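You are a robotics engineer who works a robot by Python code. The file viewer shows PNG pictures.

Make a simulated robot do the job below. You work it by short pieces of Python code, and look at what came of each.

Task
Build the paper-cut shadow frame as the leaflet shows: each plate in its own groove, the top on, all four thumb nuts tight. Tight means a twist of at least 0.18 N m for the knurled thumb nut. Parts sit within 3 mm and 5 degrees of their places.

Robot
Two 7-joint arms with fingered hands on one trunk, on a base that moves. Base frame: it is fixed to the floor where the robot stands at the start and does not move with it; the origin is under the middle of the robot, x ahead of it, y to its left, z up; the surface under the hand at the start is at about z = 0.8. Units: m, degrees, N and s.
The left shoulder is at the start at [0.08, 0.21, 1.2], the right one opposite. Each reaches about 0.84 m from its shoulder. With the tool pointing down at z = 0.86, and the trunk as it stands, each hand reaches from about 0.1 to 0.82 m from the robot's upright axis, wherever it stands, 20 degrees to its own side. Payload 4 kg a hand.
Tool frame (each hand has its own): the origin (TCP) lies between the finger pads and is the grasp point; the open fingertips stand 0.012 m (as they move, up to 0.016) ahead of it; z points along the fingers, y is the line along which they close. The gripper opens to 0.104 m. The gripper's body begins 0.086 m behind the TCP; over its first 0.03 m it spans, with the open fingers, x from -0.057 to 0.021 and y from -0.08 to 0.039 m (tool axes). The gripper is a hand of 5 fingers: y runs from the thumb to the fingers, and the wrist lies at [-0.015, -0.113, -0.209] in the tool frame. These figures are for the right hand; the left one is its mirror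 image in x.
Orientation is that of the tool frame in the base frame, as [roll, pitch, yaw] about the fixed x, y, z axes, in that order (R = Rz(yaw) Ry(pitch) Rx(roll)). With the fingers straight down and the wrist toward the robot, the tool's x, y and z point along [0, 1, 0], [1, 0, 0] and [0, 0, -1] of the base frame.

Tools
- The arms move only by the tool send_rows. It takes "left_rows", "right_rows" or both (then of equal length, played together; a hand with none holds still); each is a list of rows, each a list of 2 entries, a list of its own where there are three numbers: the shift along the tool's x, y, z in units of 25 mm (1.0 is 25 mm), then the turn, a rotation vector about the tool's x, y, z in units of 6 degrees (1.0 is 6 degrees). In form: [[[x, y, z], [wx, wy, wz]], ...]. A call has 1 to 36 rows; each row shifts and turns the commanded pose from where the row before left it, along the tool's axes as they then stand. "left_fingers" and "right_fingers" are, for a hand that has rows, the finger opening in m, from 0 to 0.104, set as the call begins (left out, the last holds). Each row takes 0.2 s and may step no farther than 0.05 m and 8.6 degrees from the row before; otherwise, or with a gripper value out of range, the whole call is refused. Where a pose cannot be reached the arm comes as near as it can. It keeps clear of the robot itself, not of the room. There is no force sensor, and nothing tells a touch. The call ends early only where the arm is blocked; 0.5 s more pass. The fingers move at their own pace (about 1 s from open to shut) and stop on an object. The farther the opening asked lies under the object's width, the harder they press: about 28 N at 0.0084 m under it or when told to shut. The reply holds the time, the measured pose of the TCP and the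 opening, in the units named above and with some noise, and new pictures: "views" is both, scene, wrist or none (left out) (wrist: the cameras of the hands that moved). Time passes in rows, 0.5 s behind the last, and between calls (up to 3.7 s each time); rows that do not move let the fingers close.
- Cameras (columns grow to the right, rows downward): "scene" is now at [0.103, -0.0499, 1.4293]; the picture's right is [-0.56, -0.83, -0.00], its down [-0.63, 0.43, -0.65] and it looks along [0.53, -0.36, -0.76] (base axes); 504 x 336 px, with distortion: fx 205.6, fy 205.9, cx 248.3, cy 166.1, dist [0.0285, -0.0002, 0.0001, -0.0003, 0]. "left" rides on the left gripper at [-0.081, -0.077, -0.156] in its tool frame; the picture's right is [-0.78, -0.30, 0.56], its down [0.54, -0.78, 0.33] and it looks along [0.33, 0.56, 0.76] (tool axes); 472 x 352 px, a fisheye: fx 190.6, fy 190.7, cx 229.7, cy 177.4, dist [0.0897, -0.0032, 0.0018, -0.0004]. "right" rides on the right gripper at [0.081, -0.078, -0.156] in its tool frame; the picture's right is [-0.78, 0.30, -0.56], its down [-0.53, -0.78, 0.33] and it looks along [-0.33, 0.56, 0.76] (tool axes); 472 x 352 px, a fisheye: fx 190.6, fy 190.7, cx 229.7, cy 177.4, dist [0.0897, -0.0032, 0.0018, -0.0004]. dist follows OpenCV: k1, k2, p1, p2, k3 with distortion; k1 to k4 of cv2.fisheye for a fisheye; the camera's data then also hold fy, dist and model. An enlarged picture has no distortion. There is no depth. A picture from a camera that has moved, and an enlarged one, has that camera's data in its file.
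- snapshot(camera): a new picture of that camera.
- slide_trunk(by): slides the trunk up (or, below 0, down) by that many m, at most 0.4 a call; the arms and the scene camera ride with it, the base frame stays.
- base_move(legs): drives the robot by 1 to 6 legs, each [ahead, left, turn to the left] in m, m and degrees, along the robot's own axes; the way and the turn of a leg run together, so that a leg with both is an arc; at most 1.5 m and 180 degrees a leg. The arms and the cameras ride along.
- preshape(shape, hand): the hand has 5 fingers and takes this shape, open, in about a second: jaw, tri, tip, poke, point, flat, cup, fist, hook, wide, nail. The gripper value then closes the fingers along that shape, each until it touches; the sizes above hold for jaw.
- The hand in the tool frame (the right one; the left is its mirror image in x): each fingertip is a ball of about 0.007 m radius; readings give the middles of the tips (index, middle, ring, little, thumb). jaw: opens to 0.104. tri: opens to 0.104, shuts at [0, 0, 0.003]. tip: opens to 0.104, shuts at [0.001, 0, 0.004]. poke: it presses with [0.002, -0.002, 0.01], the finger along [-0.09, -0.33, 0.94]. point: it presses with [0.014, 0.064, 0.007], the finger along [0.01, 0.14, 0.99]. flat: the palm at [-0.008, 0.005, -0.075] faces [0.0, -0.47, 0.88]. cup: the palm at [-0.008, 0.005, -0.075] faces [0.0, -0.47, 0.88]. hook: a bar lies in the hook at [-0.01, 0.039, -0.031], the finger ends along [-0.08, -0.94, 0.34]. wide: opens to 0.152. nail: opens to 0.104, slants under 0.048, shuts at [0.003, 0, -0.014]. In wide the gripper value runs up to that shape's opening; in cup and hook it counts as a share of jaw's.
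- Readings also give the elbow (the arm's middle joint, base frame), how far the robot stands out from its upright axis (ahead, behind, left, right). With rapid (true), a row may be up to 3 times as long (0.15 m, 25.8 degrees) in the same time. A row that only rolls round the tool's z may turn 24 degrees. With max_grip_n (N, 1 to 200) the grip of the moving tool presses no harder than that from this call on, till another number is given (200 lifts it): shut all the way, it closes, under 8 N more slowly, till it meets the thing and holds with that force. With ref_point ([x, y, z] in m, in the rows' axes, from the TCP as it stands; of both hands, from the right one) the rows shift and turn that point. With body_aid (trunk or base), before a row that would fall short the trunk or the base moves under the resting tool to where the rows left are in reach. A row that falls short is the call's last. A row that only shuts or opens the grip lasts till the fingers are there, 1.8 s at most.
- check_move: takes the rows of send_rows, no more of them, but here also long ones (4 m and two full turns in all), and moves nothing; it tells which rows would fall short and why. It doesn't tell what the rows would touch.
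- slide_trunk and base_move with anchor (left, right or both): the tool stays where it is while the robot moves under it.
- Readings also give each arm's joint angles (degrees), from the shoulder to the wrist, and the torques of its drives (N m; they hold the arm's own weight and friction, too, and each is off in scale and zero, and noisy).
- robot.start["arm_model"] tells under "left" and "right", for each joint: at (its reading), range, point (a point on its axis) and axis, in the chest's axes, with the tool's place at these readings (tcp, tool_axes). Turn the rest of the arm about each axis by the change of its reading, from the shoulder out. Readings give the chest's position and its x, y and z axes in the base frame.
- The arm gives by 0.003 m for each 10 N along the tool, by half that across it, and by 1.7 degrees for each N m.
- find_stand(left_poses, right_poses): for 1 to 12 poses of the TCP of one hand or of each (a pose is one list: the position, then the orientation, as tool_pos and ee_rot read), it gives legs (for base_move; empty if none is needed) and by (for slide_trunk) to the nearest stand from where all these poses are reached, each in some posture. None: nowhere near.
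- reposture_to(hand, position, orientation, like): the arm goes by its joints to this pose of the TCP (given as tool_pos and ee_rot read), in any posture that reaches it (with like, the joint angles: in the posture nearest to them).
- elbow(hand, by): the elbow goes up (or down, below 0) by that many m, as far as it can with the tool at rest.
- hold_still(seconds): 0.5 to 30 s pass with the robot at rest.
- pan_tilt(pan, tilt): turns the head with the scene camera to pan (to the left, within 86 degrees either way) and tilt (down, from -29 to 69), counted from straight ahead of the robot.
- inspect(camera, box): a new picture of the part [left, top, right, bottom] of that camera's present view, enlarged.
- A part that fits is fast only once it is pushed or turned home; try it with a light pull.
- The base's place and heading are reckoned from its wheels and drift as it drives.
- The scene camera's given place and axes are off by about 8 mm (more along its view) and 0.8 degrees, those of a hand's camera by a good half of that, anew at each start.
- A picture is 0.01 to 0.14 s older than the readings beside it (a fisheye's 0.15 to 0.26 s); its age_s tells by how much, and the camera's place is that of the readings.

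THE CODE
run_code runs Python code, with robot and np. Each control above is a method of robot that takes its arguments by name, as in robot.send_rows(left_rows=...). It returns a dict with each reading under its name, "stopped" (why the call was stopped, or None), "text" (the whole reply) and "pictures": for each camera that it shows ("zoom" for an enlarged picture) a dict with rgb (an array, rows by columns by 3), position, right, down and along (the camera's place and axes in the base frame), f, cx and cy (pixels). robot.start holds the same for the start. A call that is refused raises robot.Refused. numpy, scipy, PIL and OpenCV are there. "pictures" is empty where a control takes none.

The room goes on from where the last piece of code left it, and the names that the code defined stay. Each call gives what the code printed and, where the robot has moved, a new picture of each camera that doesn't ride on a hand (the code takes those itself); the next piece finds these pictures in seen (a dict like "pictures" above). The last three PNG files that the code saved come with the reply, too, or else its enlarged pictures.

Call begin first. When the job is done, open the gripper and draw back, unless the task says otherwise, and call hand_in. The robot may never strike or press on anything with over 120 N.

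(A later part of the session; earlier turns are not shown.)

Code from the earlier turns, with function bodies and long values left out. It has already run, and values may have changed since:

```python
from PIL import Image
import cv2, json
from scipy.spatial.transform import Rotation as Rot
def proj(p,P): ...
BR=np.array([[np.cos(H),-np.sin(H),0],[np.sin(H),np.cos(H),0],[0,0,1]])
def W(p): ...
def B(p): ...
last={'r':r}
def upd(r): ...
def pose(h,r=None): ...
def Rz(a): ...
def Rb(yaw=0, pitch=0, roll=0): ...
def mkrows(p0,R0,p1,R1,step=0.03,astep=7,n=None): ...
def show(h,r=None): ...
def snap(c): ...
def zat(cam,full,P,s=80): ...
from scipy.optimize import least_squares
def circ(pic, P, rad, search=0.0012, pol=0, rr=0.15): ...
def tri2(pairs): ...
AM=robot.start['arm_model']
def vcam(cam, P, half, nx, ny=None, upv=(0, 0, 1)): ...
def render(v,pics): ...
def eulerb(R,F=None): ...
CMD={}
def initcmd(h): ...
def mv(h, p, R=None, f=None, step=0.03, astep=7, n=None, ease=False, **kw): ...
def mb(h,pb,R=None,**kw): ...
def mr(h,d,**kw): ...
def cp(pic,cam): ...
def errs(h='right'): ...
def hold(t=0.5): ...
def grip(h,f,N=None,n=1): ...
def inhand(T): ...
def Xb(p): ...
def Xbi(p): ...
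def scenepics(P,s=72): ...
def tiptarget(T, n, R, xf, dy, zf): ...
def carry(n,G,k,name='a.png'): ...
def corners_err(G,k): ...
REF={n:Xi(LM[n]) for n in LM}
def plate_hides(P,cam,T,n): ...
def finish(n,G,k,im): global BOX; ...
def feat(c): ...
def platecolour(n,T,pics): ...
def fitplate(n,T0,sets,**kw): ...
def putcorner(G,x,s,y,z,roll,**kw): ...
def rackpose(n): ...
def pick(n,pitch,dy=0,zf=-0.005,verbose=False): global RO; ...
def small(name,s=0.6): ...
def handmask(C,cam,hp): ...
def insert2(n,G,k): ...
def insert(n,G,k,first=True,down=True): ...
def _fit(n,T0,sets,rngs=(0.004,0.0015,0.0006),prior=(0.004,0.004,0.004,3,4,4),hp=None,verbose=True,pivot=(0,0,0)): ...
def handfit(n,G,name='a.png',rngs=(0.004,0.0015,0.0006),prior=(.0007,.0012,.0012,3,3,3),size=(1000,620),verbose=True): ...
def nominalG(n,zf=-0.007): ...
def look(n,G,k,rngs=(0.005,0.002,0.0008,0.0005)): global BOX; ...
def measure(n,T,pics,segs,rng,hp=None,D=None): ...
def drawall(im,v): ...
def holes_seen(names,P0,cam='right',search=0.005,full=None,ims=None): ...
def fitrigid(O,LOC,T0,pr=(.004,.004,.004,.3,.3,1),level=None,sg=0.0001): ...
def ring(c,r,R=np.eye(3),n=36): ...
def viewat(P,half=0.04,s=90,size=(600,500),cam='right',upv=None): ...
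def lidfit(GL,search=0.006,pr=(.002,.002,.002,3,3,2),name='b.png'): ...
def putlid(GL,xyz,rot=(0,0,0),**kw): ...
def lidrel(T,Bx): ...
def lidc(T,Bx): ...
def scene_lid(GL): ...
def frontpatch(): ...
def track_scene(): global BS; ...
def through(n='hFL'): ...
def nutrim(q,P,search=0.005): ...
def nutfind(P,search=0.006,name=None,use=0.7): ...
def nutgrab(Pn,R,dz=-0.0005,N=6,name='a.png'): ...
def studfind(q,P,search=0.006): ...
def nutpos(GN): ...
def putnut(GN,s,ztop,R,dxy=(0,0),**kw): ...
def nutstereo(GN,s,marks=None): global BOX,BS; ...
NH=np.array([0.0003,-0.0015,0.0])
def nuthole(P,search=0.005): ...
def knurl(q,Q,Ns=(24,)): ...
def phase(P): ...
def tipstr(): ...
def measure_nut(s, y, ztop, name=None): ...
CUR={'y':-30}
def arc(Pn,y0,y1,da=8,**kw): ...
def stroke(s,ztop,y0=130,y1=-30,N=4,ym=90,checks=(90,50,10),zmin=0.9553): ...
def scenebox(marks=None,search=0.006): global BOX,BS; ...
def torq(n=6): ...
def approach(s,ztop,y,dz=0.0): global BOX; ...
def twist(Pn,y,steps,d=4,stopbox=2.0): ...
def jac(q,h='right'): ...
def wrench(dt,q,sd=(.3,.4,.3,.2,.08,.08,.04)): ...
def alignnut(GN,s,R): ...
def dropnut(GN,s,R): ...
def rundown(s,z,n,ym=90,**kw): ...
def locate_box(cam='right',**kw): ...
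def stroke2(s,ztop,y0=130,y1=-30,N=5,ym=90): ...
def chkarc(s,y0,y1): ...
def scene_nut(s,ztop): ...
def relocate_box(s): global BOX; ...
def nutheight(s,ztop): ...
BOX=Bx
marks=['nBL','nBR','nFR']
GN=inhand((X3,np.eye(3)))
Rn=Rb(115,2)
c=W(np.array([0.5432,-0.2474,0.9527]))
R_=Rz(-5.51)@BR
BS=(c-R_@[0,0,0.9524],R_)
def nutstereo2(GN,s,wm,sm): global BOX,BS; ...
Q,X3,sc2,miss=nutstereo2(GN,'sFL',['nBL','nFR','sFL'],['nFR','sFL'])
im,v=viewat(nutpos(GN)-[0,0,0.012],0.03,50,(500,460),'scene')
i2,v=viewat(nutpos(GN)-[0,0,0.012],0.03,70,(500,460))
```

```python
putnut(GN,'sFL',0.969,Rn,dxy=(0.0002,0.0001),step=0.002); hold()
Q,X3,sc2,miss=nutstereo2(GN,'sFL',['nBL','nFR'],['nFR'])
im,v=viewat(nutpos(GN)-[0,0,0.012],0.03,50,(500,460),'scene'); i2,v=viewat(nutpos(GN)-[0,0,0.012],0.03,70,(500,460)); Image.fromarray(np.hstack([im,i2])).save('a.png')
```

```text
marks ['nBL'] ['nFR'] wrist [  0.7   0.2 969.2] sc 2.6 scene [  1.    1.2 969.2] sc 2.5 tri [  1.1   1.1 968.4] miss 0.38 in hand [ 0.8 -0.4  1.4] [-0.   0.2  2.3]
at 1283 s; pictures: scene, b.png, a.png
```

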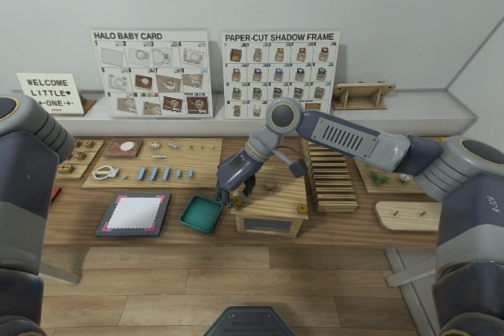

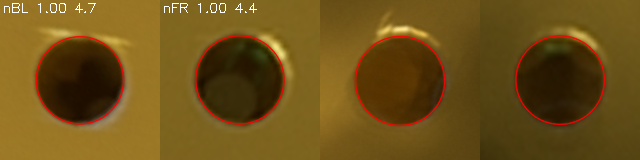

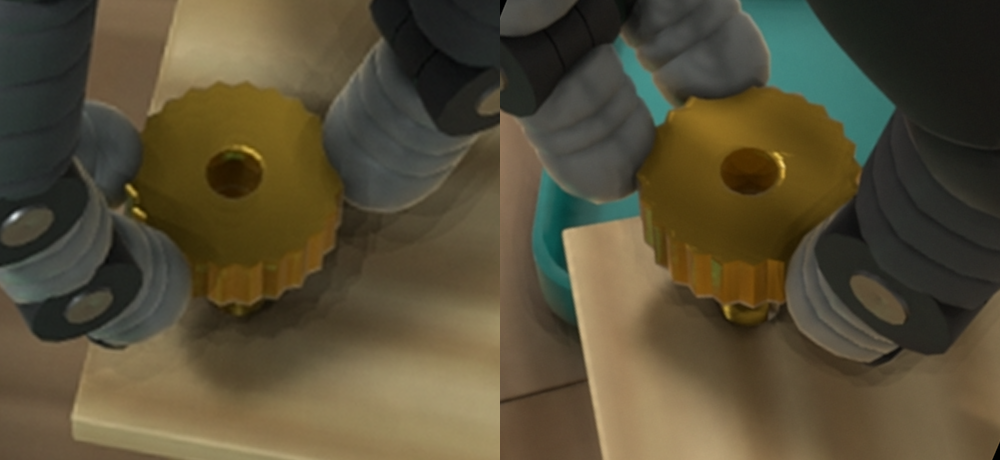

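```python
def nudge(dbox):
    return mv('right',CMD['right'][0]+BOX[1]@np.array(dbox),step=0.0015)
nudge([-0.0009,-0.0009,-0.002]); hold()
Q,X3,sc2,miss=nutstereo2(GN,'sFL',['nBL','nFR'],['nFR'])
e=(Xbi(X3)-REF['sFL']*[1,1,0])*1000
if np.hypot(*e[:2])<0.9:
    nudge([-e[0]/2000,-e[1]/2000,0.9598-e[2]/1000]); hold()
    Q,X3,sc2,miss=nutstereo2(GN,'sFL',['nBL','nFR'],['nFR'])
im,v=viewat(nutpos(GN)-[0,0,0.012],0.03,50,(500,460),'scene'); i2,v=viewat(nutpos(GN)-[0,0,0.012],0.03,70,(500,460)); Image.fromarray(np.hstack([im,i2])).save('a.png')
```

```text
marks ['nBL'] ['nFR'] wrist [ -1.1  -1.4 966.8] sc 2.7 scene [ -0.6  -0.1 966.8] sc 2.5 tri [ -0.6  -0.2 965.8] miss 0.51 in hand [ 0.8 -0.4  1.4] [-0.3  0.3  2.5]
 marks ['nBL'] ['nFR'] wrist [  0.2  -1.3 961. ] sc 2.7 scene [  0.8  -0.1 961. ] sc 2.7 tri [  0.7  -0.3 960.3] miss 0.50 in hand [ 0.9 -0.3  1.4] [-0.   0.2  2.2]
at 1286 s; pictures: scene, b.png, a.png
```

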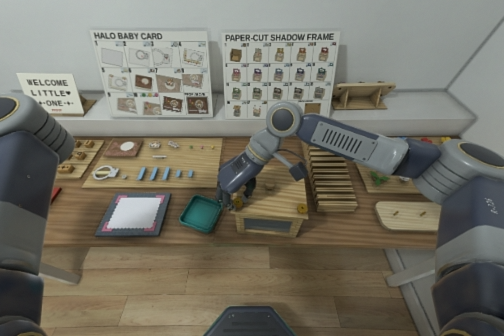

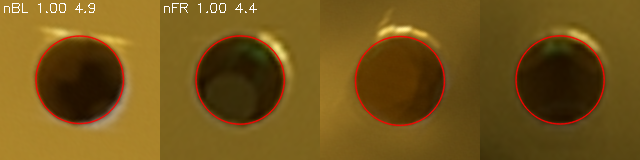

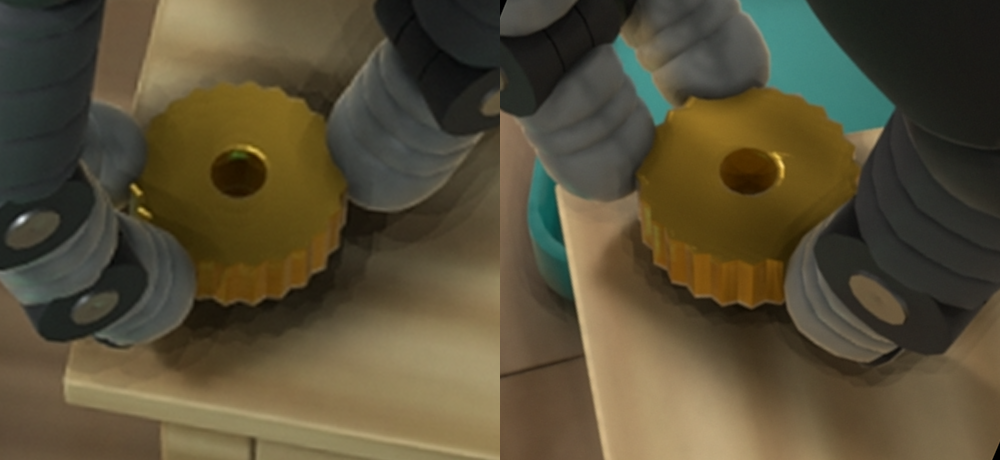

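```python
grip('right',0.042,n=3); hold()
Q,X3,sc2,miss=nutstereo2(GN,'sFL',['nBL','nFR'],['nFR'])
CUR['y']=115
Pn=Xb([*REF['sFL'][:2],0.9595]); arc(Pn,115,70); CUR['y']=70; hold()
im,v=viewat(Pn-[0,0,0.012],0.03,50,(500,460),'scene'); i2,v=viewat(Pn-[0,0,0.012],0.03,70,(500,460)); Image.fromarray(np.hstack([im,i2])).save('a.png')
```

```text
marks ['nBL'] ['nFR'] wrist [ -0.8  -3.  961.1] sc 2.8 scene [ -1.4  -0.5 961.1] sc 2.5 tri [ -0.   -0.3 957.9] miss 0.39 in hand [ 2.9 -1.2  1.4] [0.9 0.6 4.7]
at 1290 s; pictures: scene, b.png, a.png
```

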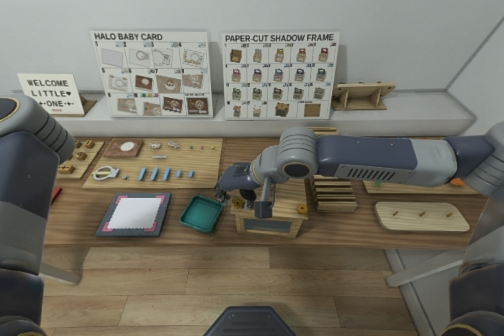

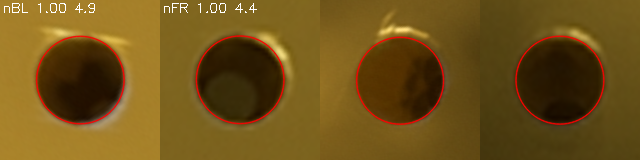

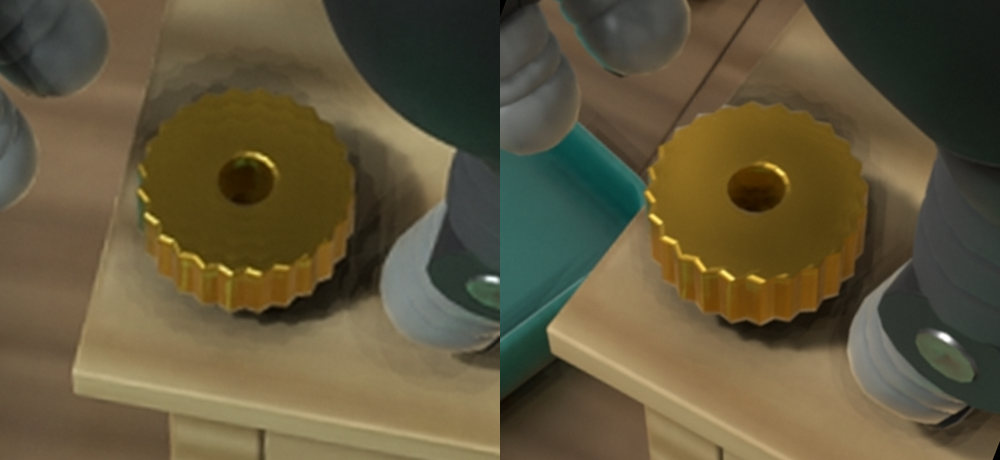

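```python
FREE=['nBL','nBR','nFL','nFR']; REF['nFL']=np.array([*REF['sFL'][:2],0.9579])
print({k:np.round(v,4) for k,v in REF.items()})
def scenebox(marks=None,search=0.006,save=None):
    global BOX,BS
    B0=BOX; BOX=BS
    try:
        full=cp(snap('scene'),'scene'); O=[];ims=[]; o=np.array(full['position'])
        for n in marks or FREE:
            P=Xb(REF[n]); q=cp(zat('scene',full,P,56),'scene')
            Q,r_,sc,im=circ(q,P,0.0032,search,0,0.04); Q,r_,sc,im=circ(q,Q,0.0032,0.0005,0,0.04)
            # colour of the ring around the hole must be brass
            pts=[Q+0.0065*np.array([np.cos(a),np.sin(a),0]) for a in np.linspace(0,6.28,12,endpoint=False)]
            uv=np.array([proj(q,p_) for p_ in pts]); H,Wd=q['rgb'].shape[:2]
            col=q['rgb'][np.clip(uv[:,1].round().astype(int),0,H-1),np.clip(uv[:,0].round().astype(int),0,Wd-1)].astype(float)
            br=np.mean((col[:,2]<0.55*col[:,0])&(col[:,0]>=col[:,1]*0.95))
            cv2.putText(im,'%s %.2f %.1f'%(n,br,sc),(2,12),cv2.FONT_HERSHEY_SIMPLEX,.45,(255,255,255),1); ims.append(im)
            if sc>1.8 and br>0.6: O.append((n,Q))
        if save: Image.fromarray(np.hstack(ims)).save(save)
        c=Xb([0,0,0.9524])
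        if O:
            def mk(x):
                R=Rot.from_rotvec(x[3:]).as_matrix(); return c+x[:3]+R@(BOX[0]-c),R@BOX[1]
            def rs(x):
                p,R=mk(x); return np.array([np.cross(p+R@REF[n]-o,(Q-o)/np.linalg.norm(Q-o)) for n,Q in O])
            pr=np.array([.004,.004,.0005,np.radians(2),np.radians(2),np.radians(1.0 if len(O)>1 else 0.3)])
            f=lambda x:np.r_[(rs(x)/0.00015).ravel(),x/pr,mk(x)[1][:2,2]/np.radians(.1),(c[2]+x[2]-0.9526)/0.0004]
            s=least_squares(f,np.zeros(6),x_scale=pr); e=np.linalg.norm(rs(s.x),axis=1)*1000
            if e.max()<0.6: BS=mk(s.x)
            else: print('  scene fit bad',[(n,round(x,2)) for (n,_),x in zip(O,e)]); O=[]
    finally: BOX=B0
    return np.round(B(BS[0]+BS[1]@[0,0,.9524])*1000,1),round(eulerb(BS[1])[2],2),len(O)
print(scenebox(save='a.png'))
print(scene_nut('sFL',0.958))
chkarc('sFL',130,-30)
```

```text
{'hBL': array([0.3149, 0.1133, 0.8049]), 'hBR': array([ 0.3146, -0.0065,  0.8052]), 'hFL': array([0.1512, 0.1135, 0.805 ]), 'hFR': array([ 0.1511, -0.0064,  0.8051]), 'n1': array([ 0.3088, -0.1374,  0.8122]), 'n2': array([ 0.1891, -0.0905,  0.8125]), 'sBL': array([0.0599, 0.0819, 0.9523]), 'sBR': array([ 0.0599, -0.0819,  0.9524]), 'sFL': array([-0.0599,  0.0819,  0.9525]), 'sFR': array([-0.0599, -0.0819,  0.9524]), 'nBL': array([0.0599, 0.0819, 0.9558]), 'nBR': array([ 0.0599, -0.0819,  0.956 ]), 'nFL': array([-0.0599,  0.0819,  0.9579]), 'nFR': array([-0.0599, -0.0819,  0.9551])}
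(array([ 543.3, -247.6,  952.5]), np.float64(-5.58), 2)
(np.float64(0.9580559124775408), np.float64(4.9087815386659206e-05), np.float64(2.5303936936788674))
every row is in reach
right fingertips at the last pose, as now bent (base frame): [[0.41, -0.362, 0.958], [0.395, -0.373, 0.958], [0.361, -0.352, 1.017], [0.352, -0.359, 1.023], [0.369, -0.321, 0.958]]
at 1290 s; pictures: scene, a.png
```

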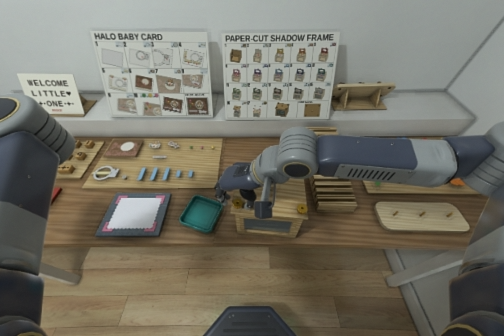

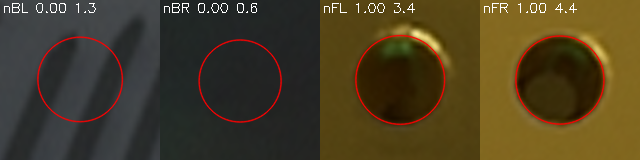

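```python
def nutheight(s,ztop):
    marks=[m for m in FREE if m[1:]!=s[1:]]; b=scenebox(marks)
    z,lat,sc=scene_nut(s,ztop)
    if lat>0.0012 or sc<1.6 or b[2]<1: raise RuntimeError('lost %s %s %s'%(lat,sc,b))
    REF['n'+s[1:]][2]=z; O=relocate_box(s)
    print(' top %.1f lat %.1f'%(z*1000,lat*1000),'| box',b[0][:2],b[1],b[2],'| cmd box',np.round(B(Xb([0,0,.9524]))*1000,1),O,'rd',np.round(B(pose('right')[0]-CMD['right'][0])*1000,1))
    return z,b[0],b[1]
z=rundown('sFL',0.958,3,ym=70)
im,v=viewat(Xb(REF['nFL'])-[0,0,0.012],0.03,50,(500,460),'scene'); i2,v=viewat(Xb(REF['nFL'])-[0,0,0.012],0.03,70,(500,460)); Image.fromarray(np.hstack([im,i2])).save('a.png')
```

```text
top 957.8 lat 0.1 | box [ 543.4 -247.6] -5.57 1 | cmd box [ 541.9 -249.1  952.3] ['nFL'] rd [ 1.1 -0.3  0.7]
[[8.5, 14.2, 4.3], [-9.0, 16.4, 4.3], [0.7, -18.9, 3.2]] top 956.2 lat 0.2 | box [ 543.3 -248.1] -5.57 1 | cmd box [ 541.7 -249.5  952.3] ['nFL'] rd [-1.5  0.7  1.2]
[[8.7, 11.5, 5.2], [-7.7, 15.0, 4.0], [0.2, -21.0, 2.9]] top 955.5 lat 0.3 | box [ 543.3 -248.2] -5.57 1 | cmd box [ 542.6 -251.5  952.3] ['nFL'] rd [0.  3.5 0.9]
[[8.8, 13.9, 4.5], [-8.6, 13.9, 4.4], [-0.2, -19.8, 2.8]] top 955.0 lat 0.3 | box [ 543.3 -248.2] -5.57 1 | cmd box [ 543.9 -250.9  952.5] ['nFL'] rd [-1.4  2.   0.5]
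at 1344 s; pictures: scene, b.png, a.png
```

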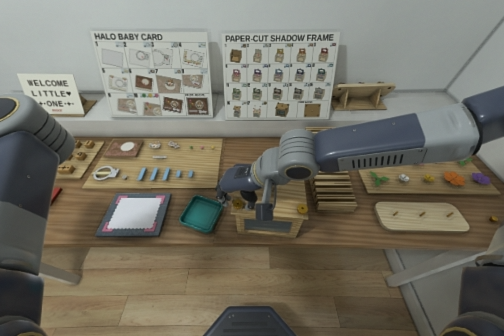

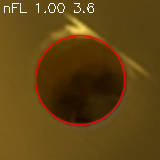

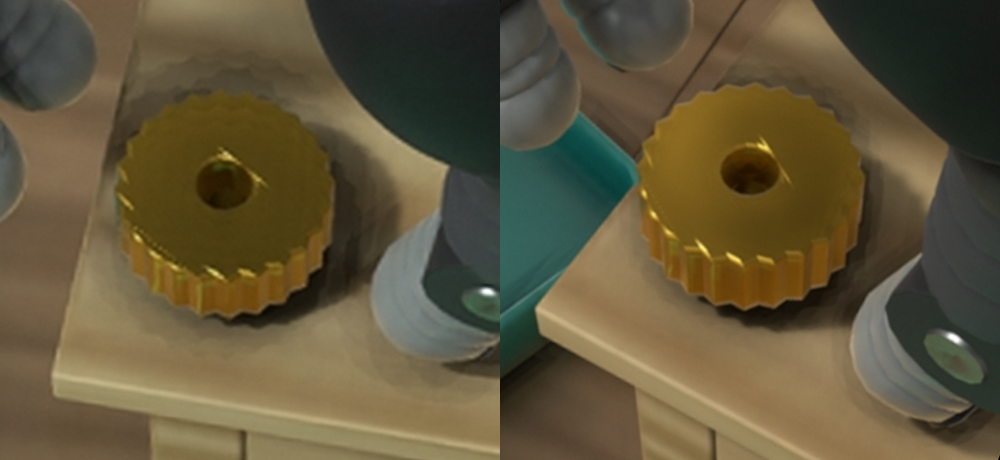

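```python
mr('right',[0,0,0.05],step=0.012)
mb('right',[0.50,-0.40,1.02],Rb(70,1),step=0.025); hold()
REF['nFL'][2]=0.9562
print(scenebox(save='b.png'))
for s in ['sBL','sBR','sFL','sFR']:
    try: print(s,np.round(scene_nut(s,REF['n'+s[1:]][2]),4))
    except Exception as e: print(s,e)
im,v=viewat(Xb([0,0,0.9]),0.16,110,(1000,800),'scene'); Image.fromarray(im).save('a.png')
show('left'); show('right')
```

```text
(array([ 542.9, -247.8,  952.5]), np.float64(-5.26), 4)
sBL [0.9555 0.0002 3.322 ]
sBR [0.9561 0.0001 3.1488]
sFL [0.9566 0.     3.6272]
sFR [0.9549 0.     3.0751]
left t=1349 bench [0.4412 0.3597 1.0291] roll,pitch,yaw [ 0.  15.  -0.5] w 0.1037 q [26.3, 94.6, 91.0, 98.0, -48.3, -115.4, -114.2] elb [0.458 0.14  1.213] stop None
right t=1349 bench [ 0.5004 -0.3982  1.0204] roll,pitch,yaw [-0.2  1.  70. ] w 0.0417 q [76.0, 89.9, -81.0, 108.7, 116.4, -68.2, -40.3] elb [ 0.232 -0.689  1.183] stop None
at 1349 s; pictures: scene, b.png, a.png
```

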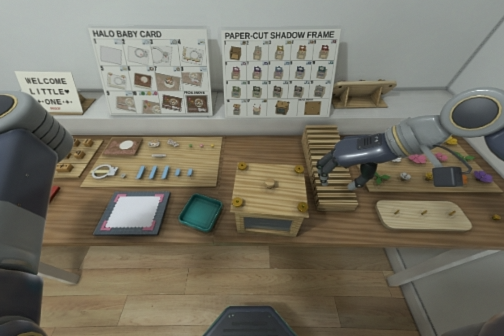

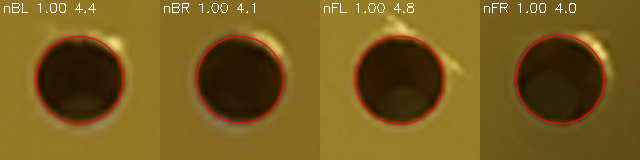

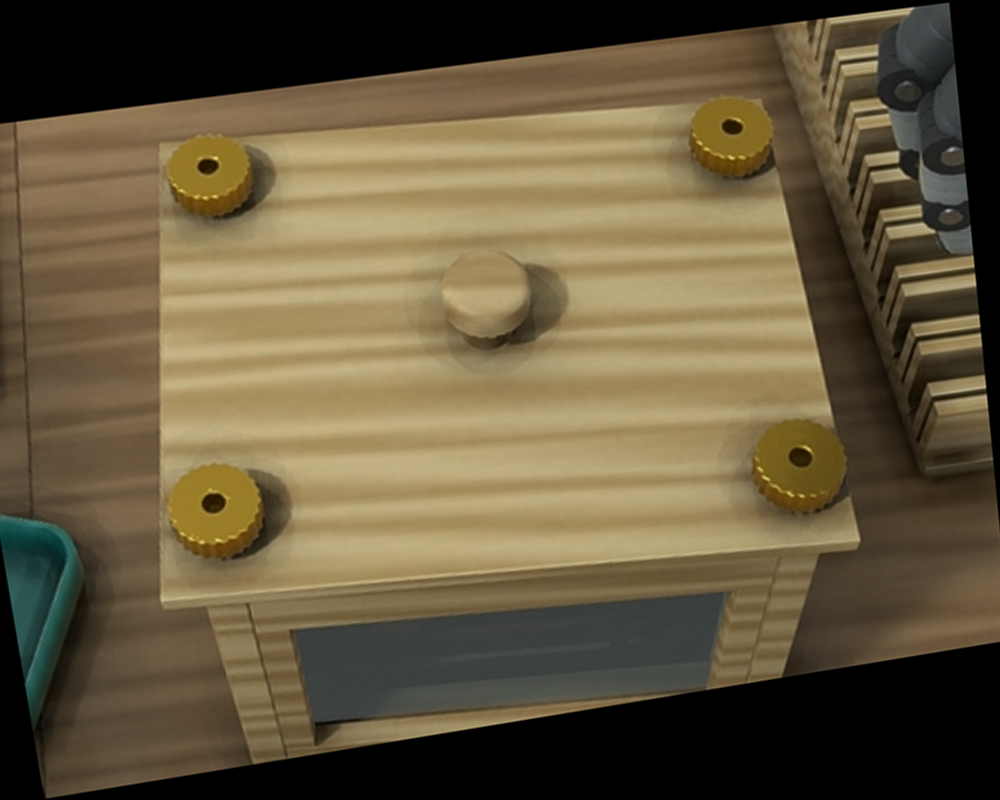

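```python
REF['nFL'][2]=0.9566; REF['nBL'][2]=0.9556; REF['nBR'][2]=0.9561; REF['nFR'][2]=0.9550
initcmd('left')
def chkpath(h,wps):
    p0,R0=CMD[h]; rows=[]
    for p,R in wps:
        p=W(np.array(p,float)); rows+=mkrows(p0,R0,p,R,0.08,16); p0,R0=p,R
    print(len(rows),robot.check_move(**{h+'_rows':rows})['text'][:600])
for yw,pt in [(-60,55),(-75,55),(-45,55)]:
    chkpath('left',[([0.52,0.05,1.03],Rb(yw,30)),([0.54,-0.04,0.91],Rb(yw,pt)),([0.54,-0.06,1.0],Rb(yw,25)),([0.55,-0.172,0.95],Rb(yw,25))])
print(AM['left']['range'])
```

```text
10 left hand would fall short: row 3, 4, 5, 6, 8 (row 3: the arm would meet the robot's body; short by 0.075 m and 14.0 degrees; another posture of the arm reaches the last pose; with body_aid the robot looks for a place from which the rows are in reach)
left fingertips at the last pose, as now bent (base frame): [[0.436, -0.431, 0.972], [0.454, -0.43, 0.971], [0.47, -0.428, 0.975], [0.484, -0.415, 0.991], [0.431, -0.324, 0.923]]
11 left hand would fall short: row 2, 3, 4, 5, 6, 7, 8, 9 (row 2: the arm would meet the robot's body; short by 0.015 m and 3.0 degrees; another posture of the arm reaches the last pose; with body_aid the robot looks for a place from which the rows are in reach)
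left fingertips at the last pose, as now bent (base frame): [[0.422, -0.429, 0.972], [0.439, -0.433, 0.971], [0.456, -0.434, 0.975], [0.472, -0.426, 0.991], [0.444, -0.324, 0.923]]
10 left hand would fall short: row 4, 6, 7, 8 (row 4: the arm would meet the robot's body; short by 0.014 m and 2.0 degrees; another posture of the arm reaches the last pose; with body_aid the robot looks for a place from which the rows are in reach)
left fingertips at the last pose, as now bent (base frame): [[0.45, -0.429, 0.972], [0.467, -0.424, 0.971], [0.482, -0.417, 0.975], [0.492, -0.402, 0.991], [0.417, -0.328, 0.923]]
[[-107.0, 107.0], [-66.0, 124.0], [-147.0, 147.0], [2.0, 147.0], [-164.0, 164.0], [-115.0, 115.0], [-172.0, 172.0]]
at 1349 s; pictures: scene
```

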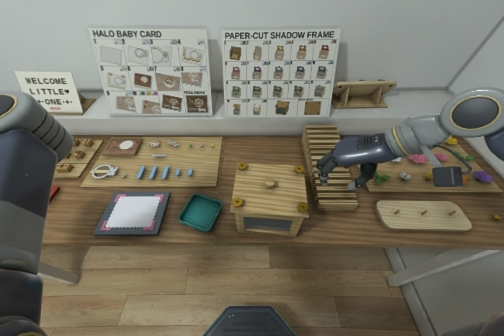

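```python
for h in ('left','right'):
    print(h,AM[h]['at'],AM[h]['range']); print(np.round(AM[h]['axis'],2).tolist()); print(np.round(AM[h]['point'],3).tolist(),AM[h]['tcp'],AM[h]['tool_axes'])
print({k:v for k,v in last['r'].items() if k not in('text','pictures')})
```

```text
left [-43.94, 69.7, 15.37, 87.05, -38.41, -115.42, 4.76] [[-107.0, 107.0], [-66.0, 124.0], [-147.0, 147.0], [2.0, 147.0], [-164.0, 164.0], [-115.0, 115.0], [-172.0, 172.0]]
[[-0.0, 0.0, 1.0], [-0.69, -0.72, -0.0], [-0.68, 0.65, 0.34], [-0.6, -0.76, 0.25], [-0.46, 0.07, -0.89], [-0.07, -1.0, -0.05], [-0.6, 0.0, 0.8]]
[[0.077, 0.212, 0.07], [0.077, 0.212, -0.0], [0.138, 0.154, -0.031], [0.272, 0.018, -0.122], [0.302, 0.024, -0.029], [0.396, 0.009, 0.152], [0.438, 0.008, 0.096]] [0.5099, -0.007, -0.0565] [[0.0007, 1.0, -0.0026], [1.0, -0.0007, 0.0038], [0.0038, -0.0026, -1.0]]
right [71.8, 68.97, -27.2, 101.97, 65.03, -115.39, 1.72] [[-107.0, 107.0], [-66.0, 124.0], [-147.0, 147.0], [2.0, 147.0], [-164.0, 164.0], [-115.0, 115.0], [-172.0, 172.0]]
[[0.0, -0.0, -1.0], [-0.95, -0.31, -0.0], [0.29, -0.89, -0.36], [-0.79, -0.43, 0.43], [0.46, 0.03, 0.89], [0.02, -1.0, 0.02], [0.6, -0.0, -0.8]]
[[0.077, -0.208, 0.071], [0.077, -0.208, 0.001], [0.104, -0.288, -0.031], [0.154, -0.471, -0.123], [0.19, -0.45, -0.034], [0.284, -0.444, 0.147], [0.327, -0.444, 0.091]] [0.3986, -0.4296, -0.062] [[0.0, 1.0, -0.0018], [1.0, 0.0, 0.0038], [0.0038, -0.0018, -1.0]]
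{'stopped': None, 'time': 1348.7, 'left_tool_pos': [0.5483, 0.153, 1.0291], 'left_ee_rot': [165.0, 0.0, 65.9], 'left_gripper_width': 0.1037, 'left_shape': 'jaw', 'left_fingertips': [[-0.0059, 0.0581, 0.0032], [0.0117, 0.0594, 0.0044], [0.028, 0.0598, -0.0001], [0.043, 0.0574, -0.0193], [0.0, -0.0594, 0.0021]], 'left_joint angles': [26.3, 94.6, 91.0, 98.0, -48.3, -115.4, -114.2], 'left_joint torques': [0.55, 11.96, -5.54, -0.56, 0.93, -0.27, -0.08], 'left_elbow': [0.4759, -0.0551, 1.2132], 'right_tool_pos': [0.2991, -0.5652, 1.0204], 'right_ee_rot': [179.0, 0.2, 136.4], 'right_gripper_width': 0.0417, 'right_shape': 'tri', 'right_fingertips': [[0.0083, 0.0284, 0.004], [-0.0094, 0.0277, 0.0038], [-0.0247, -0.0068, -0.0544], [-0.0363, -0.0078, -0.0617], [-0.0006, -0.0291, 0.0026]], 'right_joint angles': [76.0, 89.9, -81.0, 108.7, 116.4, -68.2, -40.3], 'right_joint torques': [-2.13, 8.66, 3.83, -1.47, 0.38, 0.61, -0.34], 'right_elbow': [-0.0633, -0.7244, 1.1833], 'trunk travel left (down, up)': [-0.56, 0.28], 'robot x, y, heading': [0.0149, -0.2094, -23.9], 'stands out': [0.466, 0.27, 0.609, 0.57], 'chest position': [0.0217, -0.21, 1.1888], 'chest axes': [[0.915, -0.4035, -0.0021], [0.4035, 0.915, -0.0001], [0.002, -0.0007, 1.0]], 'head pan, tilt': [0.1, 50.0]}
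at 1349 s; pictures: none, as the robot has not moved
```

```python
def eul(R): return Rot.from_matrix(R).as_euler('xyz',degrees=True).tolist()
pL=W(np.array([0.50,0.12,1.06])); RL=Rb(-60,15)
try:
    r=upd(robot.reposture_to(hand='left',position=pL.tolist(),orientation=eul(RL),like=[76,90,-81,109,116,-68,-40])); print(r['stopped'])
except robot.Refused as e: print('refused',e)
hold(); initcmd('left'); show('left'); show('right')
for yw,pt in [(-60,55),(-75,55),(-45,55)]:
    chkpath('left',[([0.52,0.05,1.03],Rb(yw,30)),([0.54,-0.04,0.91],Rb(yw,pt)),([0.54,-0.06,1.0],Rb(yw,25)),([0.55,-0.172,0.95],Rb(yw,25))])
```

```text
None
left t=1355 bench [0.5007 0.12   1.0602] roll,pitch,yaw [  0.2  15.1 -59.8] w 0.1037 q [90.8, 75.5, -66.8, 101.5, 119.6, -80.8, -48.3] elb [0.163 0.315 1.104] stop None
right t=1355 bench [ 0.4994 -0.3982  1.0217] roll,pitch,yaw [-0.2  1.  69.9] w 0.0417 q [76.1, 91.0, -81.0, 108.6, 117.4, -68.0, -40.5] elb [ 0.235 -0.689  1.186] stop None
7 every row is in reach
left fingertips at the last pose, as now bent (base frame): [[0.432, -0.431, 0.972], [0.449, -0.431, 0.971], [0.466, -0.428, 0.975], [0.48, -0.416, 0.991], [0.427, -0.325, 0.923]]
8 every row is in reach
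left fingertips at the last pose, as now bent (base frame): [[0.418, -0.429, 0.971], [0.435, -0.433, 0.971], [0.452, -0.435, 0.975], [0.468, -0.427, 0.991], [0.44, -0.325, 0.923]]
8 every row is in reach
left fingertips at the last pose, as now bent (base frame): [[0.446, -0.429, 0.971], [0.463, -0.424, 0.971], [0.478, -0.418, 0.975], [0.488, -0.402, 0.991], [0.413, -0.328, 0.923]]
at 1355 s; pictures: scene
```

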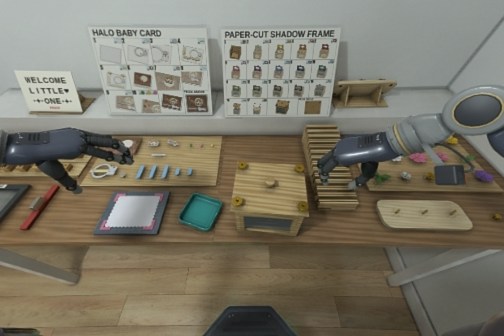

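```python
r=upd(robot.preshape(shape='poke',hand='left')); print(r['left_fingertips'],r['left_gripper_width'])
chkpath('left',[([0.49,0.0,1.0],Rb(-65,45)),([0.48,-0.05,0.925],Rb(-65,62))])
mb('left',[0.49,0.0,1.0],Rb(-65,45),step=0.025); mb('left',[0.48,-0.05,0.925],Rb(-65,62),step=0.02); hold(); show('left')
pl=snap('left'); print(B(np.array(pl['position']))); Image.fromarray(pl['rgb']).resize((944,704)).save('a.png')
```

```text
[[-0.0011, 0.0065, 0.005], [0.0097, -0.0043, -0.0446], [0.0254, -0.0068, -0.0517], [0.0378, -0.0083, -0.0569], [-0.0101, 0.0019, -0.0389]] 0.0
4 every row is in reach
left fingertips at the last pose, as now bent (base frame): [[0.417, -0.244, 0.928], [0.426, -0.195, 0.943], [0.442, -0.187, 0.943], [0.455, -0.182, 0.944], [0.407, -0.204, 0.945]]
left t=1361 bench [ 0.4782 -0.0507  0.9241] roll,pitch,yaw [ -0.8  61.8 -64.8] w 0.0 q [103.0, -9.8, -59.4, 97.4, 91.8, -108.9, -84.0] elb [ 0.179 -0.036  0.89 ] stop None
[0.3324 0.0742 0.9292]
at 1361 s; pictures: scene, a.png
```

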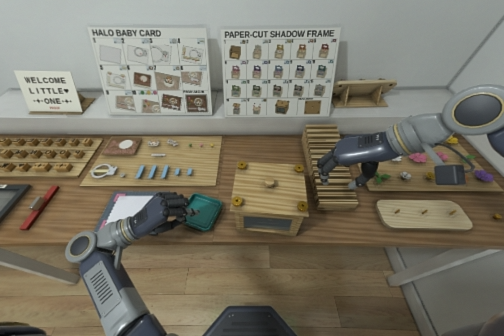

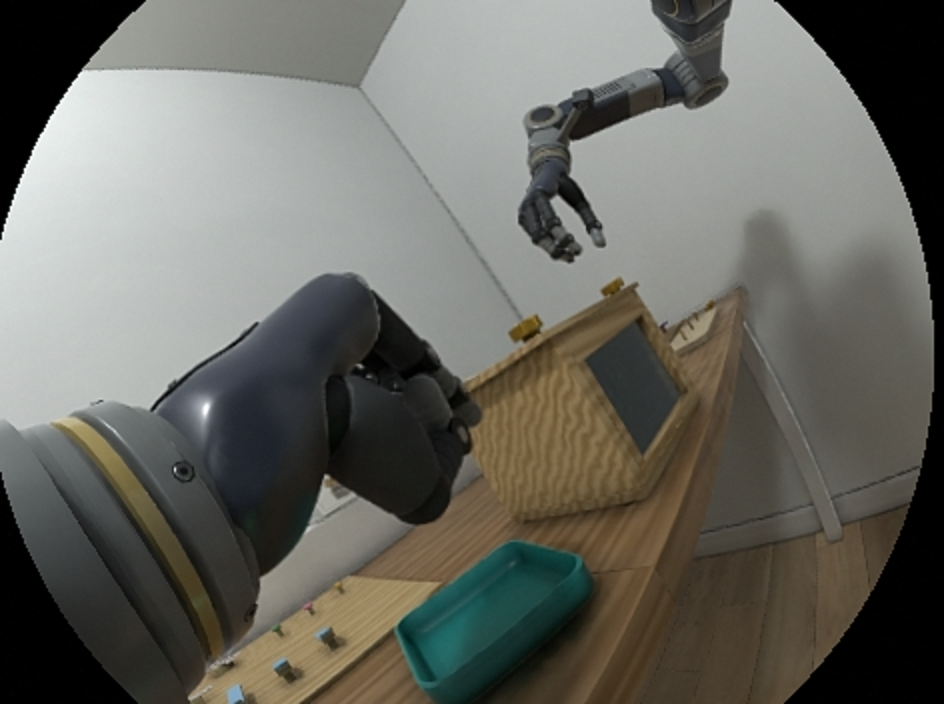

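```python
def viewL(P,half=0.04,s=80,size=(600,500)):
    full=snap('left'); z=zat('left',full,P,s); v=vcam(np.array(full['position']),P,half,size[0],size[1],(0,0,1)); return render(v,[z]),v
ims=[viewL(Xb(p),0.04,70,(640,420))[0] for p in ([-0.06,0.082,0.942],[-0.06,-0.06,0.942],[0.0,0.082,0.942])]
ims.append(viewL(Xb([-0.03,0.03,0.88]),0.12,170,(640,420))[0])
Image.fromarray(np.vstack([np.hstack(ims[:2]),np.hstack(ims[2:])])).save('a.png')
```

```text
at 1361 s; pictures: a.png
```

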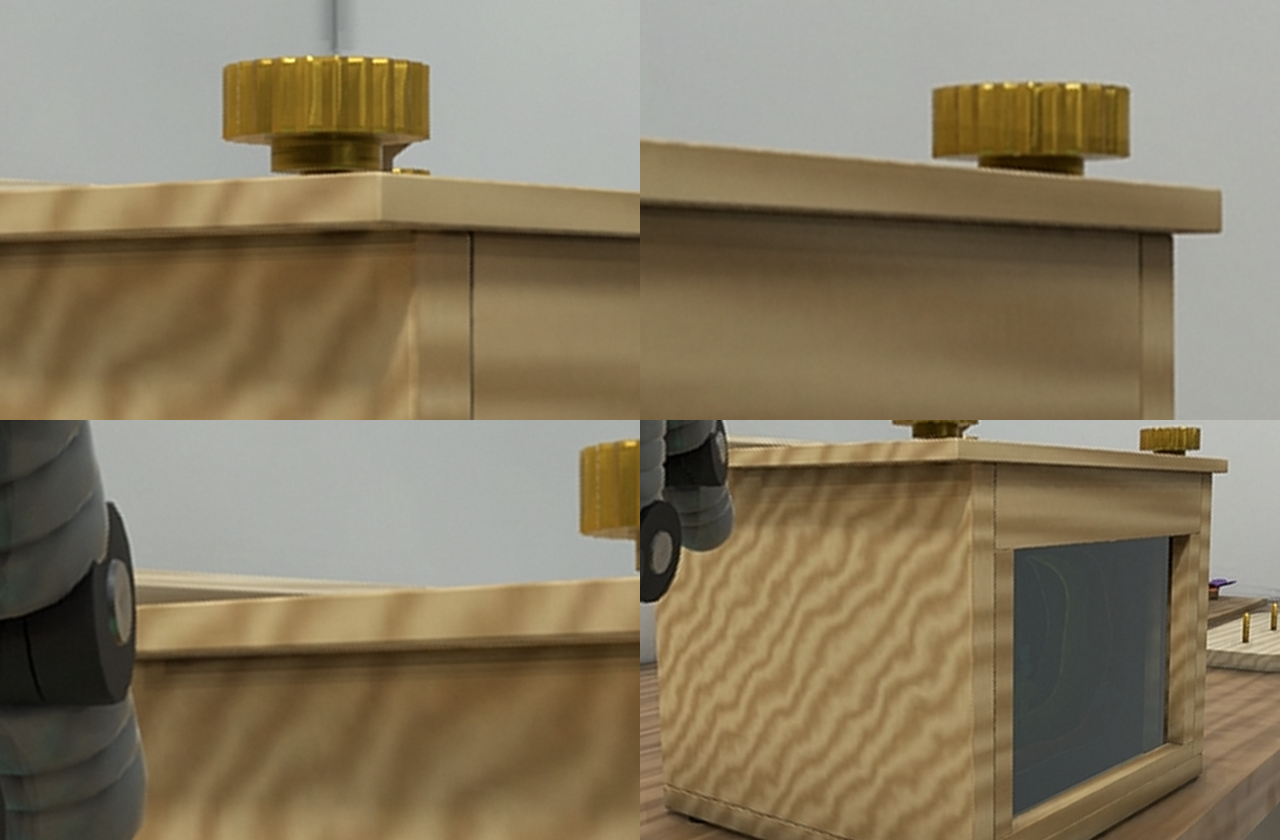

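```python
chkpath('left',[([0.54,-0.035,0.94],Rb(-50,60))])
mb('left',[0.54,-0.035,0.937],Rb(-50,60),step=0.02); hold(); show('left'); print(B(np.array(snap('left')['position'])))
def gaps(ss=('sBL','sBR','sFL','sFR'),name='a.png',off=(0,0,0)):
    ims=[]
    for s in ss:
        im,v=viewL(Xb([*REF[s][:2],0.946])+np.array(off),0.022,56,(560,360)); cv2.putText(im,s,(5,20),cv2.FONT_HERSHEY_SIMPLEX,.7,(255,255,255),2); ims.append(im)
    Image.fromarray(np.vstack([np.hstack(ims[:2]),np.hstack(ims[2:])]) if len(ims)==4 else np.hstack(ims)).save(name)
gaps()
```

```text
1 every row is in reach
left fingertips at the last pose, as now bent (base frame): [[0.478, -0.251, 0.938], [0.476, -0.204, 0.96], [0.489, -0.192, 0.961], [0.499, -0.182, 0.963], [0.463, -0.214, 0.958]]
left t=1363 bench [ 0.5387 -0.0375  0.9367] roll,pitch,yaw [ -0.6  59.8 -49.9] w 0.0 q [92.0, -8.2, -54.1, 101.7, 90.0, -88.3, -83.1] elb [ 0.168 -0.031  0.89 ] stop None
[0.3657 0.046  0.9487]
at 1363 s; pictures: scene, a.png
```

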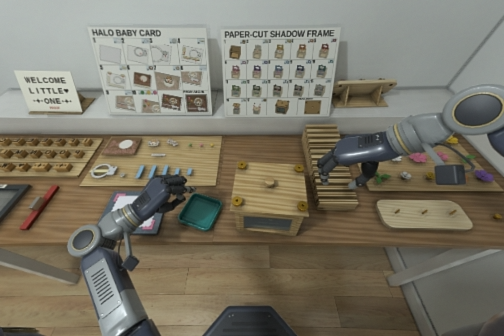

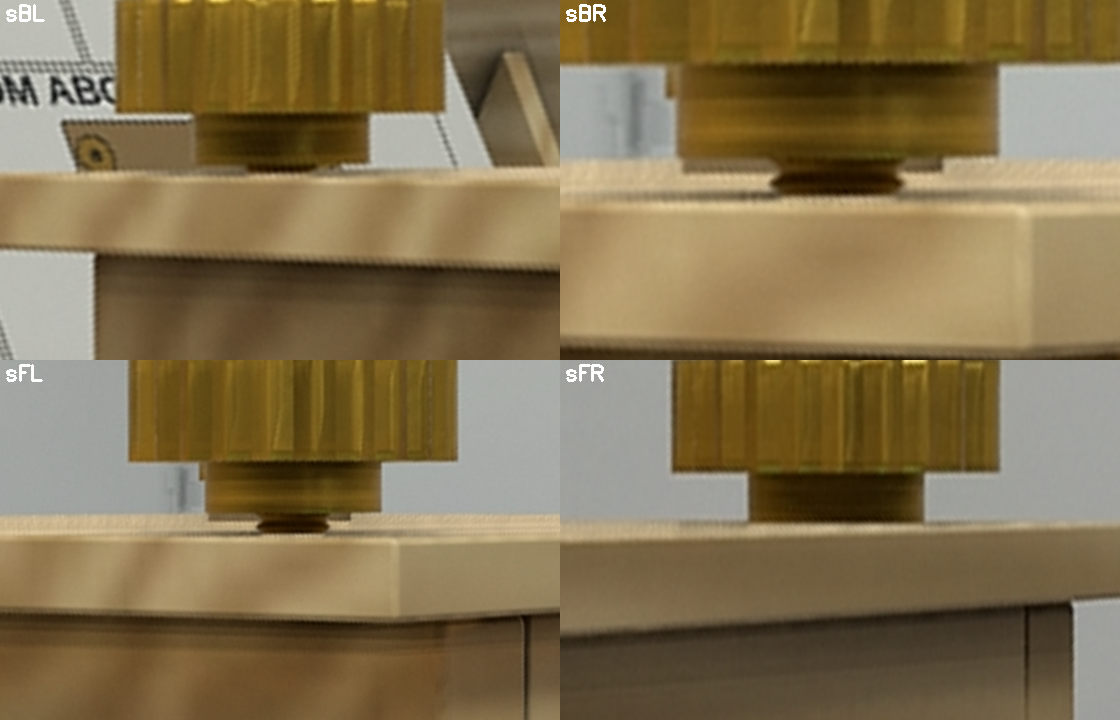

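```python
def stroke3(s,y0=130,y1=-30,N=5,ym=70):
    n='n'+s[1:]; ztop=REF[n][2]
    Pt=Xb([*REF[s][:2],ztop]); Pn=Xb([*REF[s][:2],max(ztop-0.0015,0.9548)])
    arc(Pn+[0,0,0.003],CUR['y'],y0,f=0.042); hold(0.5)
    ph,amp,Q,q=phase(Pt); off=Q-Pt
    assert np.linalg.norm(off)<0.004,off
    mv('right',Pn+0.6*off-Rb(y0,1)@NH,Rb(y0,1),step=0.003)
    grip('right',0.0,N); hold(0.5)
    ymid=(y0+y1)/2; arc(Pn+0.3*off,y0,ymid,da=6); arc(Pn,ymid,y1,da=6); hold(0.5)
    ts=tipstr(); grip('right',0.042,n=3)
    arc(Pn+[0,0,0.003],y1,ym); CUR['y']=ym; hold(0.5)
    REF[n][2]=max(0.955,ztop-(y0-y1)/360*0.001)
    b=scenebox(); O=relocate_box(s)
    print(ts,'off',np.round(B(off)*1000,1),'| box',b[0][:2],b[1],b[2],O,'top %.2f'%(REF[n][2]*1000))
P=approach('sFL',0.9566,70,dz=0.001); print(relocate_box('sFL'))
stroke3('sFL'); stroke3('sFL')
gaps(('sBL','sFL'))
```

```text
approach: marks 0 nut off [-1.7 -0.2  0. ] rim 12.53
['nFL']
[[9.7, 12.5, 5.3], [-9.4, 15.9, 3.6], [1.5, -19.3, 3.4]] off [ 0.7 -1.3  0. ] | box [ 542.9 -247.9] -5.22 2 ['nFL'] top 956.16
[[9.3, 11.4, 4.4], [-8.9, 15.6, 5.0], [0.1, -18.1, 3.0]] off [ 0.3 -2.2  0. ] | box [ 542.6 -247.7] -4.95 2 ['nFL'] top 955.71
at 1407 s; pictures: scene, b.png, a.png
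```

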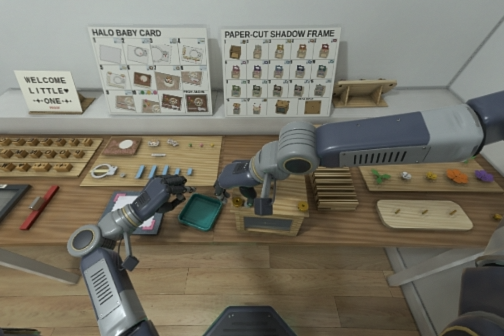

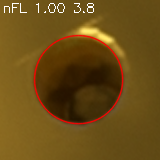

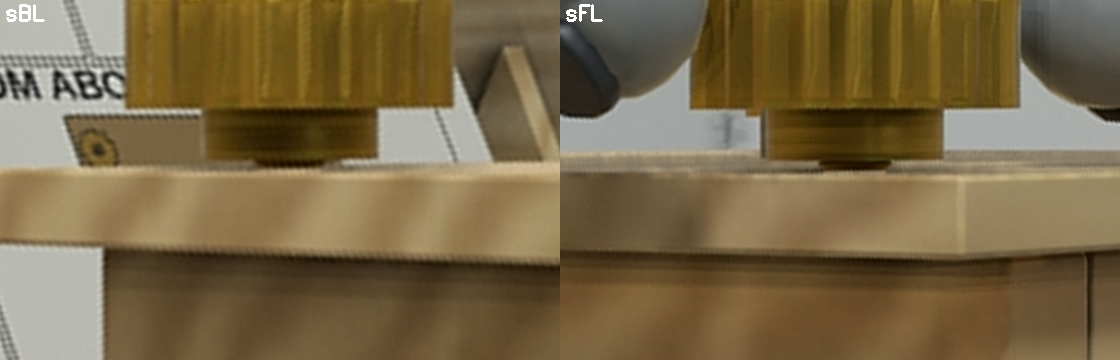

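```python
stroke3('sFL')
P=approach('sBL',0.9557,70,dz=0.001); REF['nBL'][2]=0.9557; print(relocate_box('sBL')); chkarc('sBL',130,-30)
gaps(('sBL','sFL'))
```

```text
[[7.8, 14.1, 3.6], [-8.7, 15.5, 3.7], [-0.4, -18.3, 3.6]] off [ 1.4 -2.5  0. ] | box [ 542.5 -247.6] -4.94 2 ['nFL'] top 955.27
!! off [-2.5  5.5  0. ] 0.4 None
!! off [-0.3  6.9  1.3] 0.5 None
!! off [-2.6  5.9  0.1] 0.4 None
 approach: marks 1 nut off [1.4 1.1 0. ] rim 12.84
['nFL', 'nBL']
every row is in reach
right fingertips at the last pose, as now bent (base frame): [[0.512, -0.419, 0.957], [0.499, -0.429, 0.957], [0.464, -0.41, 1.015], [0.454, -0.415, 1.022], [0.472, -0.378, 0.957]]
at 1432 s; pictures: scene, b.png, a.png
```

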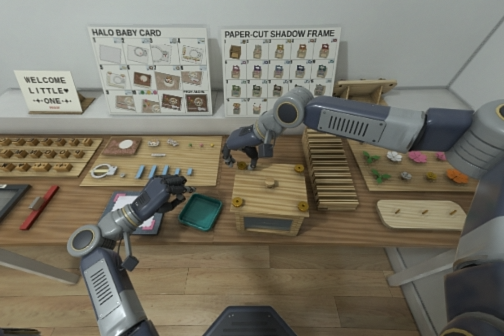

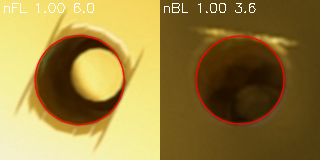

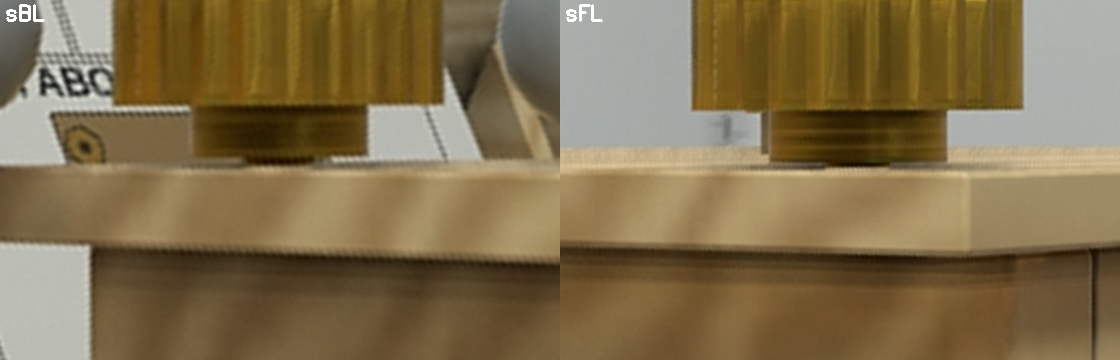

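```python
def resync(h='right',n=5):
    global BOX
    ps=[];Rs=[]
    for i in range(n): hold(); p,R=pose(h); ps.append(p); Rs.append(R)
    p=np.mean(ps,0); R=Rot.from_matrix(np.array(Rs)).mean().as_matrix(); d=p-CMD[h][0]; dr=np.degrees(Rot.from_matrix(R@CMD[h][1].T).as_rotvec())
    print(' resync',np.round(B(d)*1000,1),np.round(dr,2)); CMD[h]=(p,CMD[h][1])
    if h=='right': BOX=(BOX[0]+d,BOX[1])
resync(); print(relocate_box('sBL'), B(Xb([0,0,.9524])))
stroke3('sBL')
gaps(('sBL','sFL'))
```

```text
resync [-1.7  5.2  1.3] [-0.06 -0.21  0.4 ]
['nFL', 'nBL'] [ 0.5419 -0.2473  0.9535]
[[10.1, 13.3, 3.8], [-9.0, 15.1, 4.7], [0.7, -19.0, 3.1]] off [ 1.2 -2.5  0. ] | box [ 541.9 -247.3] -4.6 4 ['nFL', 'nBL'] top 955.26
at 1452 s; pictures: scene, b.png, a.png
```

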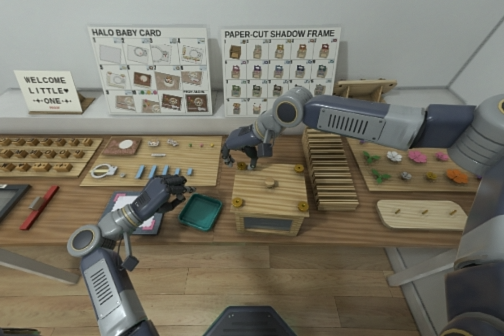

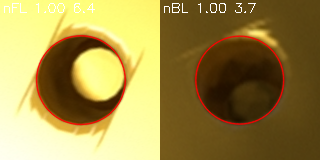

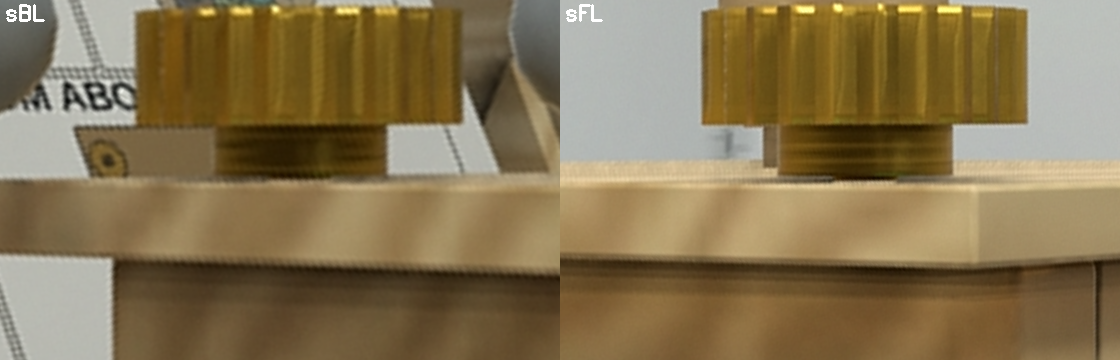

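```python
P=approach('sBR',0.9561,70,dz=0.001); print(relocate_box('sBR'))
RP=Rb(-65,25)
TIPL=np.array([-0.0011,0.0065,0.005])
def lpos(xy,h,R): # left TCP so that the tip ball's bottom is h above the lid at box xy
    return BS[0]+BS[1]@[xy[0],xy[1],0.942+0.007+h]-R@TIPL
chkpath('left',[([0.54,-0.07,1.0],Rb(-60,35)),(B(lpos((0,0.068),0.03,RP)),RP),(B(lpos((0,0.068),-0.005,RP)),RP)])
mb('left',[0.54,-0.07,1.0],Rb(-60,35),step=0.02)
r=upd(robot.elbow(hand='left',by=0.15)); show('left')
mv('left',lpos((0,0.068),0.03,RP),RP,step=0.02); hold(); show('left')
im,v=viewat(Xb([0,0.03,0.97]),0.14,110,(800,640),'scene'); i2,v=viewL(Xb([0,0.068,0.955]),0.06,110,(640,640)); Image.fromarray(np.hstack([im,i2])).save('a.png')
```

```text
approach: marks 3 nut off [-0.2 -0.1  0. ] rim 12.83
['nBL', 'nFL', 'nFR', 'nBR']
5 every row is in reach
left fingertips at the last pose, as now bent (base frame): [[0.426, -0.376, 0.943], [0.437, -0.351, 0.987], [0.453, -0.345, 0.993], [0.465, -0.34, 0.997], [0.422, -0.355, 0.982]]
left t=1462 bench [ 0.5383 -0.0694  1.0007] roll,pitch,yaw [ -0.6  34.9 -60. ] w 0.0 q [81.1, 65.2, -93.2, 114.5, 112.9, -37.4, -49.2] elb [0.206 0.298 1.061] stop None
left t=1464 bench [ 0.5421 -0.1713  0.9813] roll,pitch,yaw [ -0.2  25.  -64.9] w 0.0 q [54.0, 83.9, -99.9, 113.2, 91.5, -21.8, -12.4] elb [0.343 0.279 1.156] stop None
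at 1464 s; pictures: scene, b.png, a.png
```

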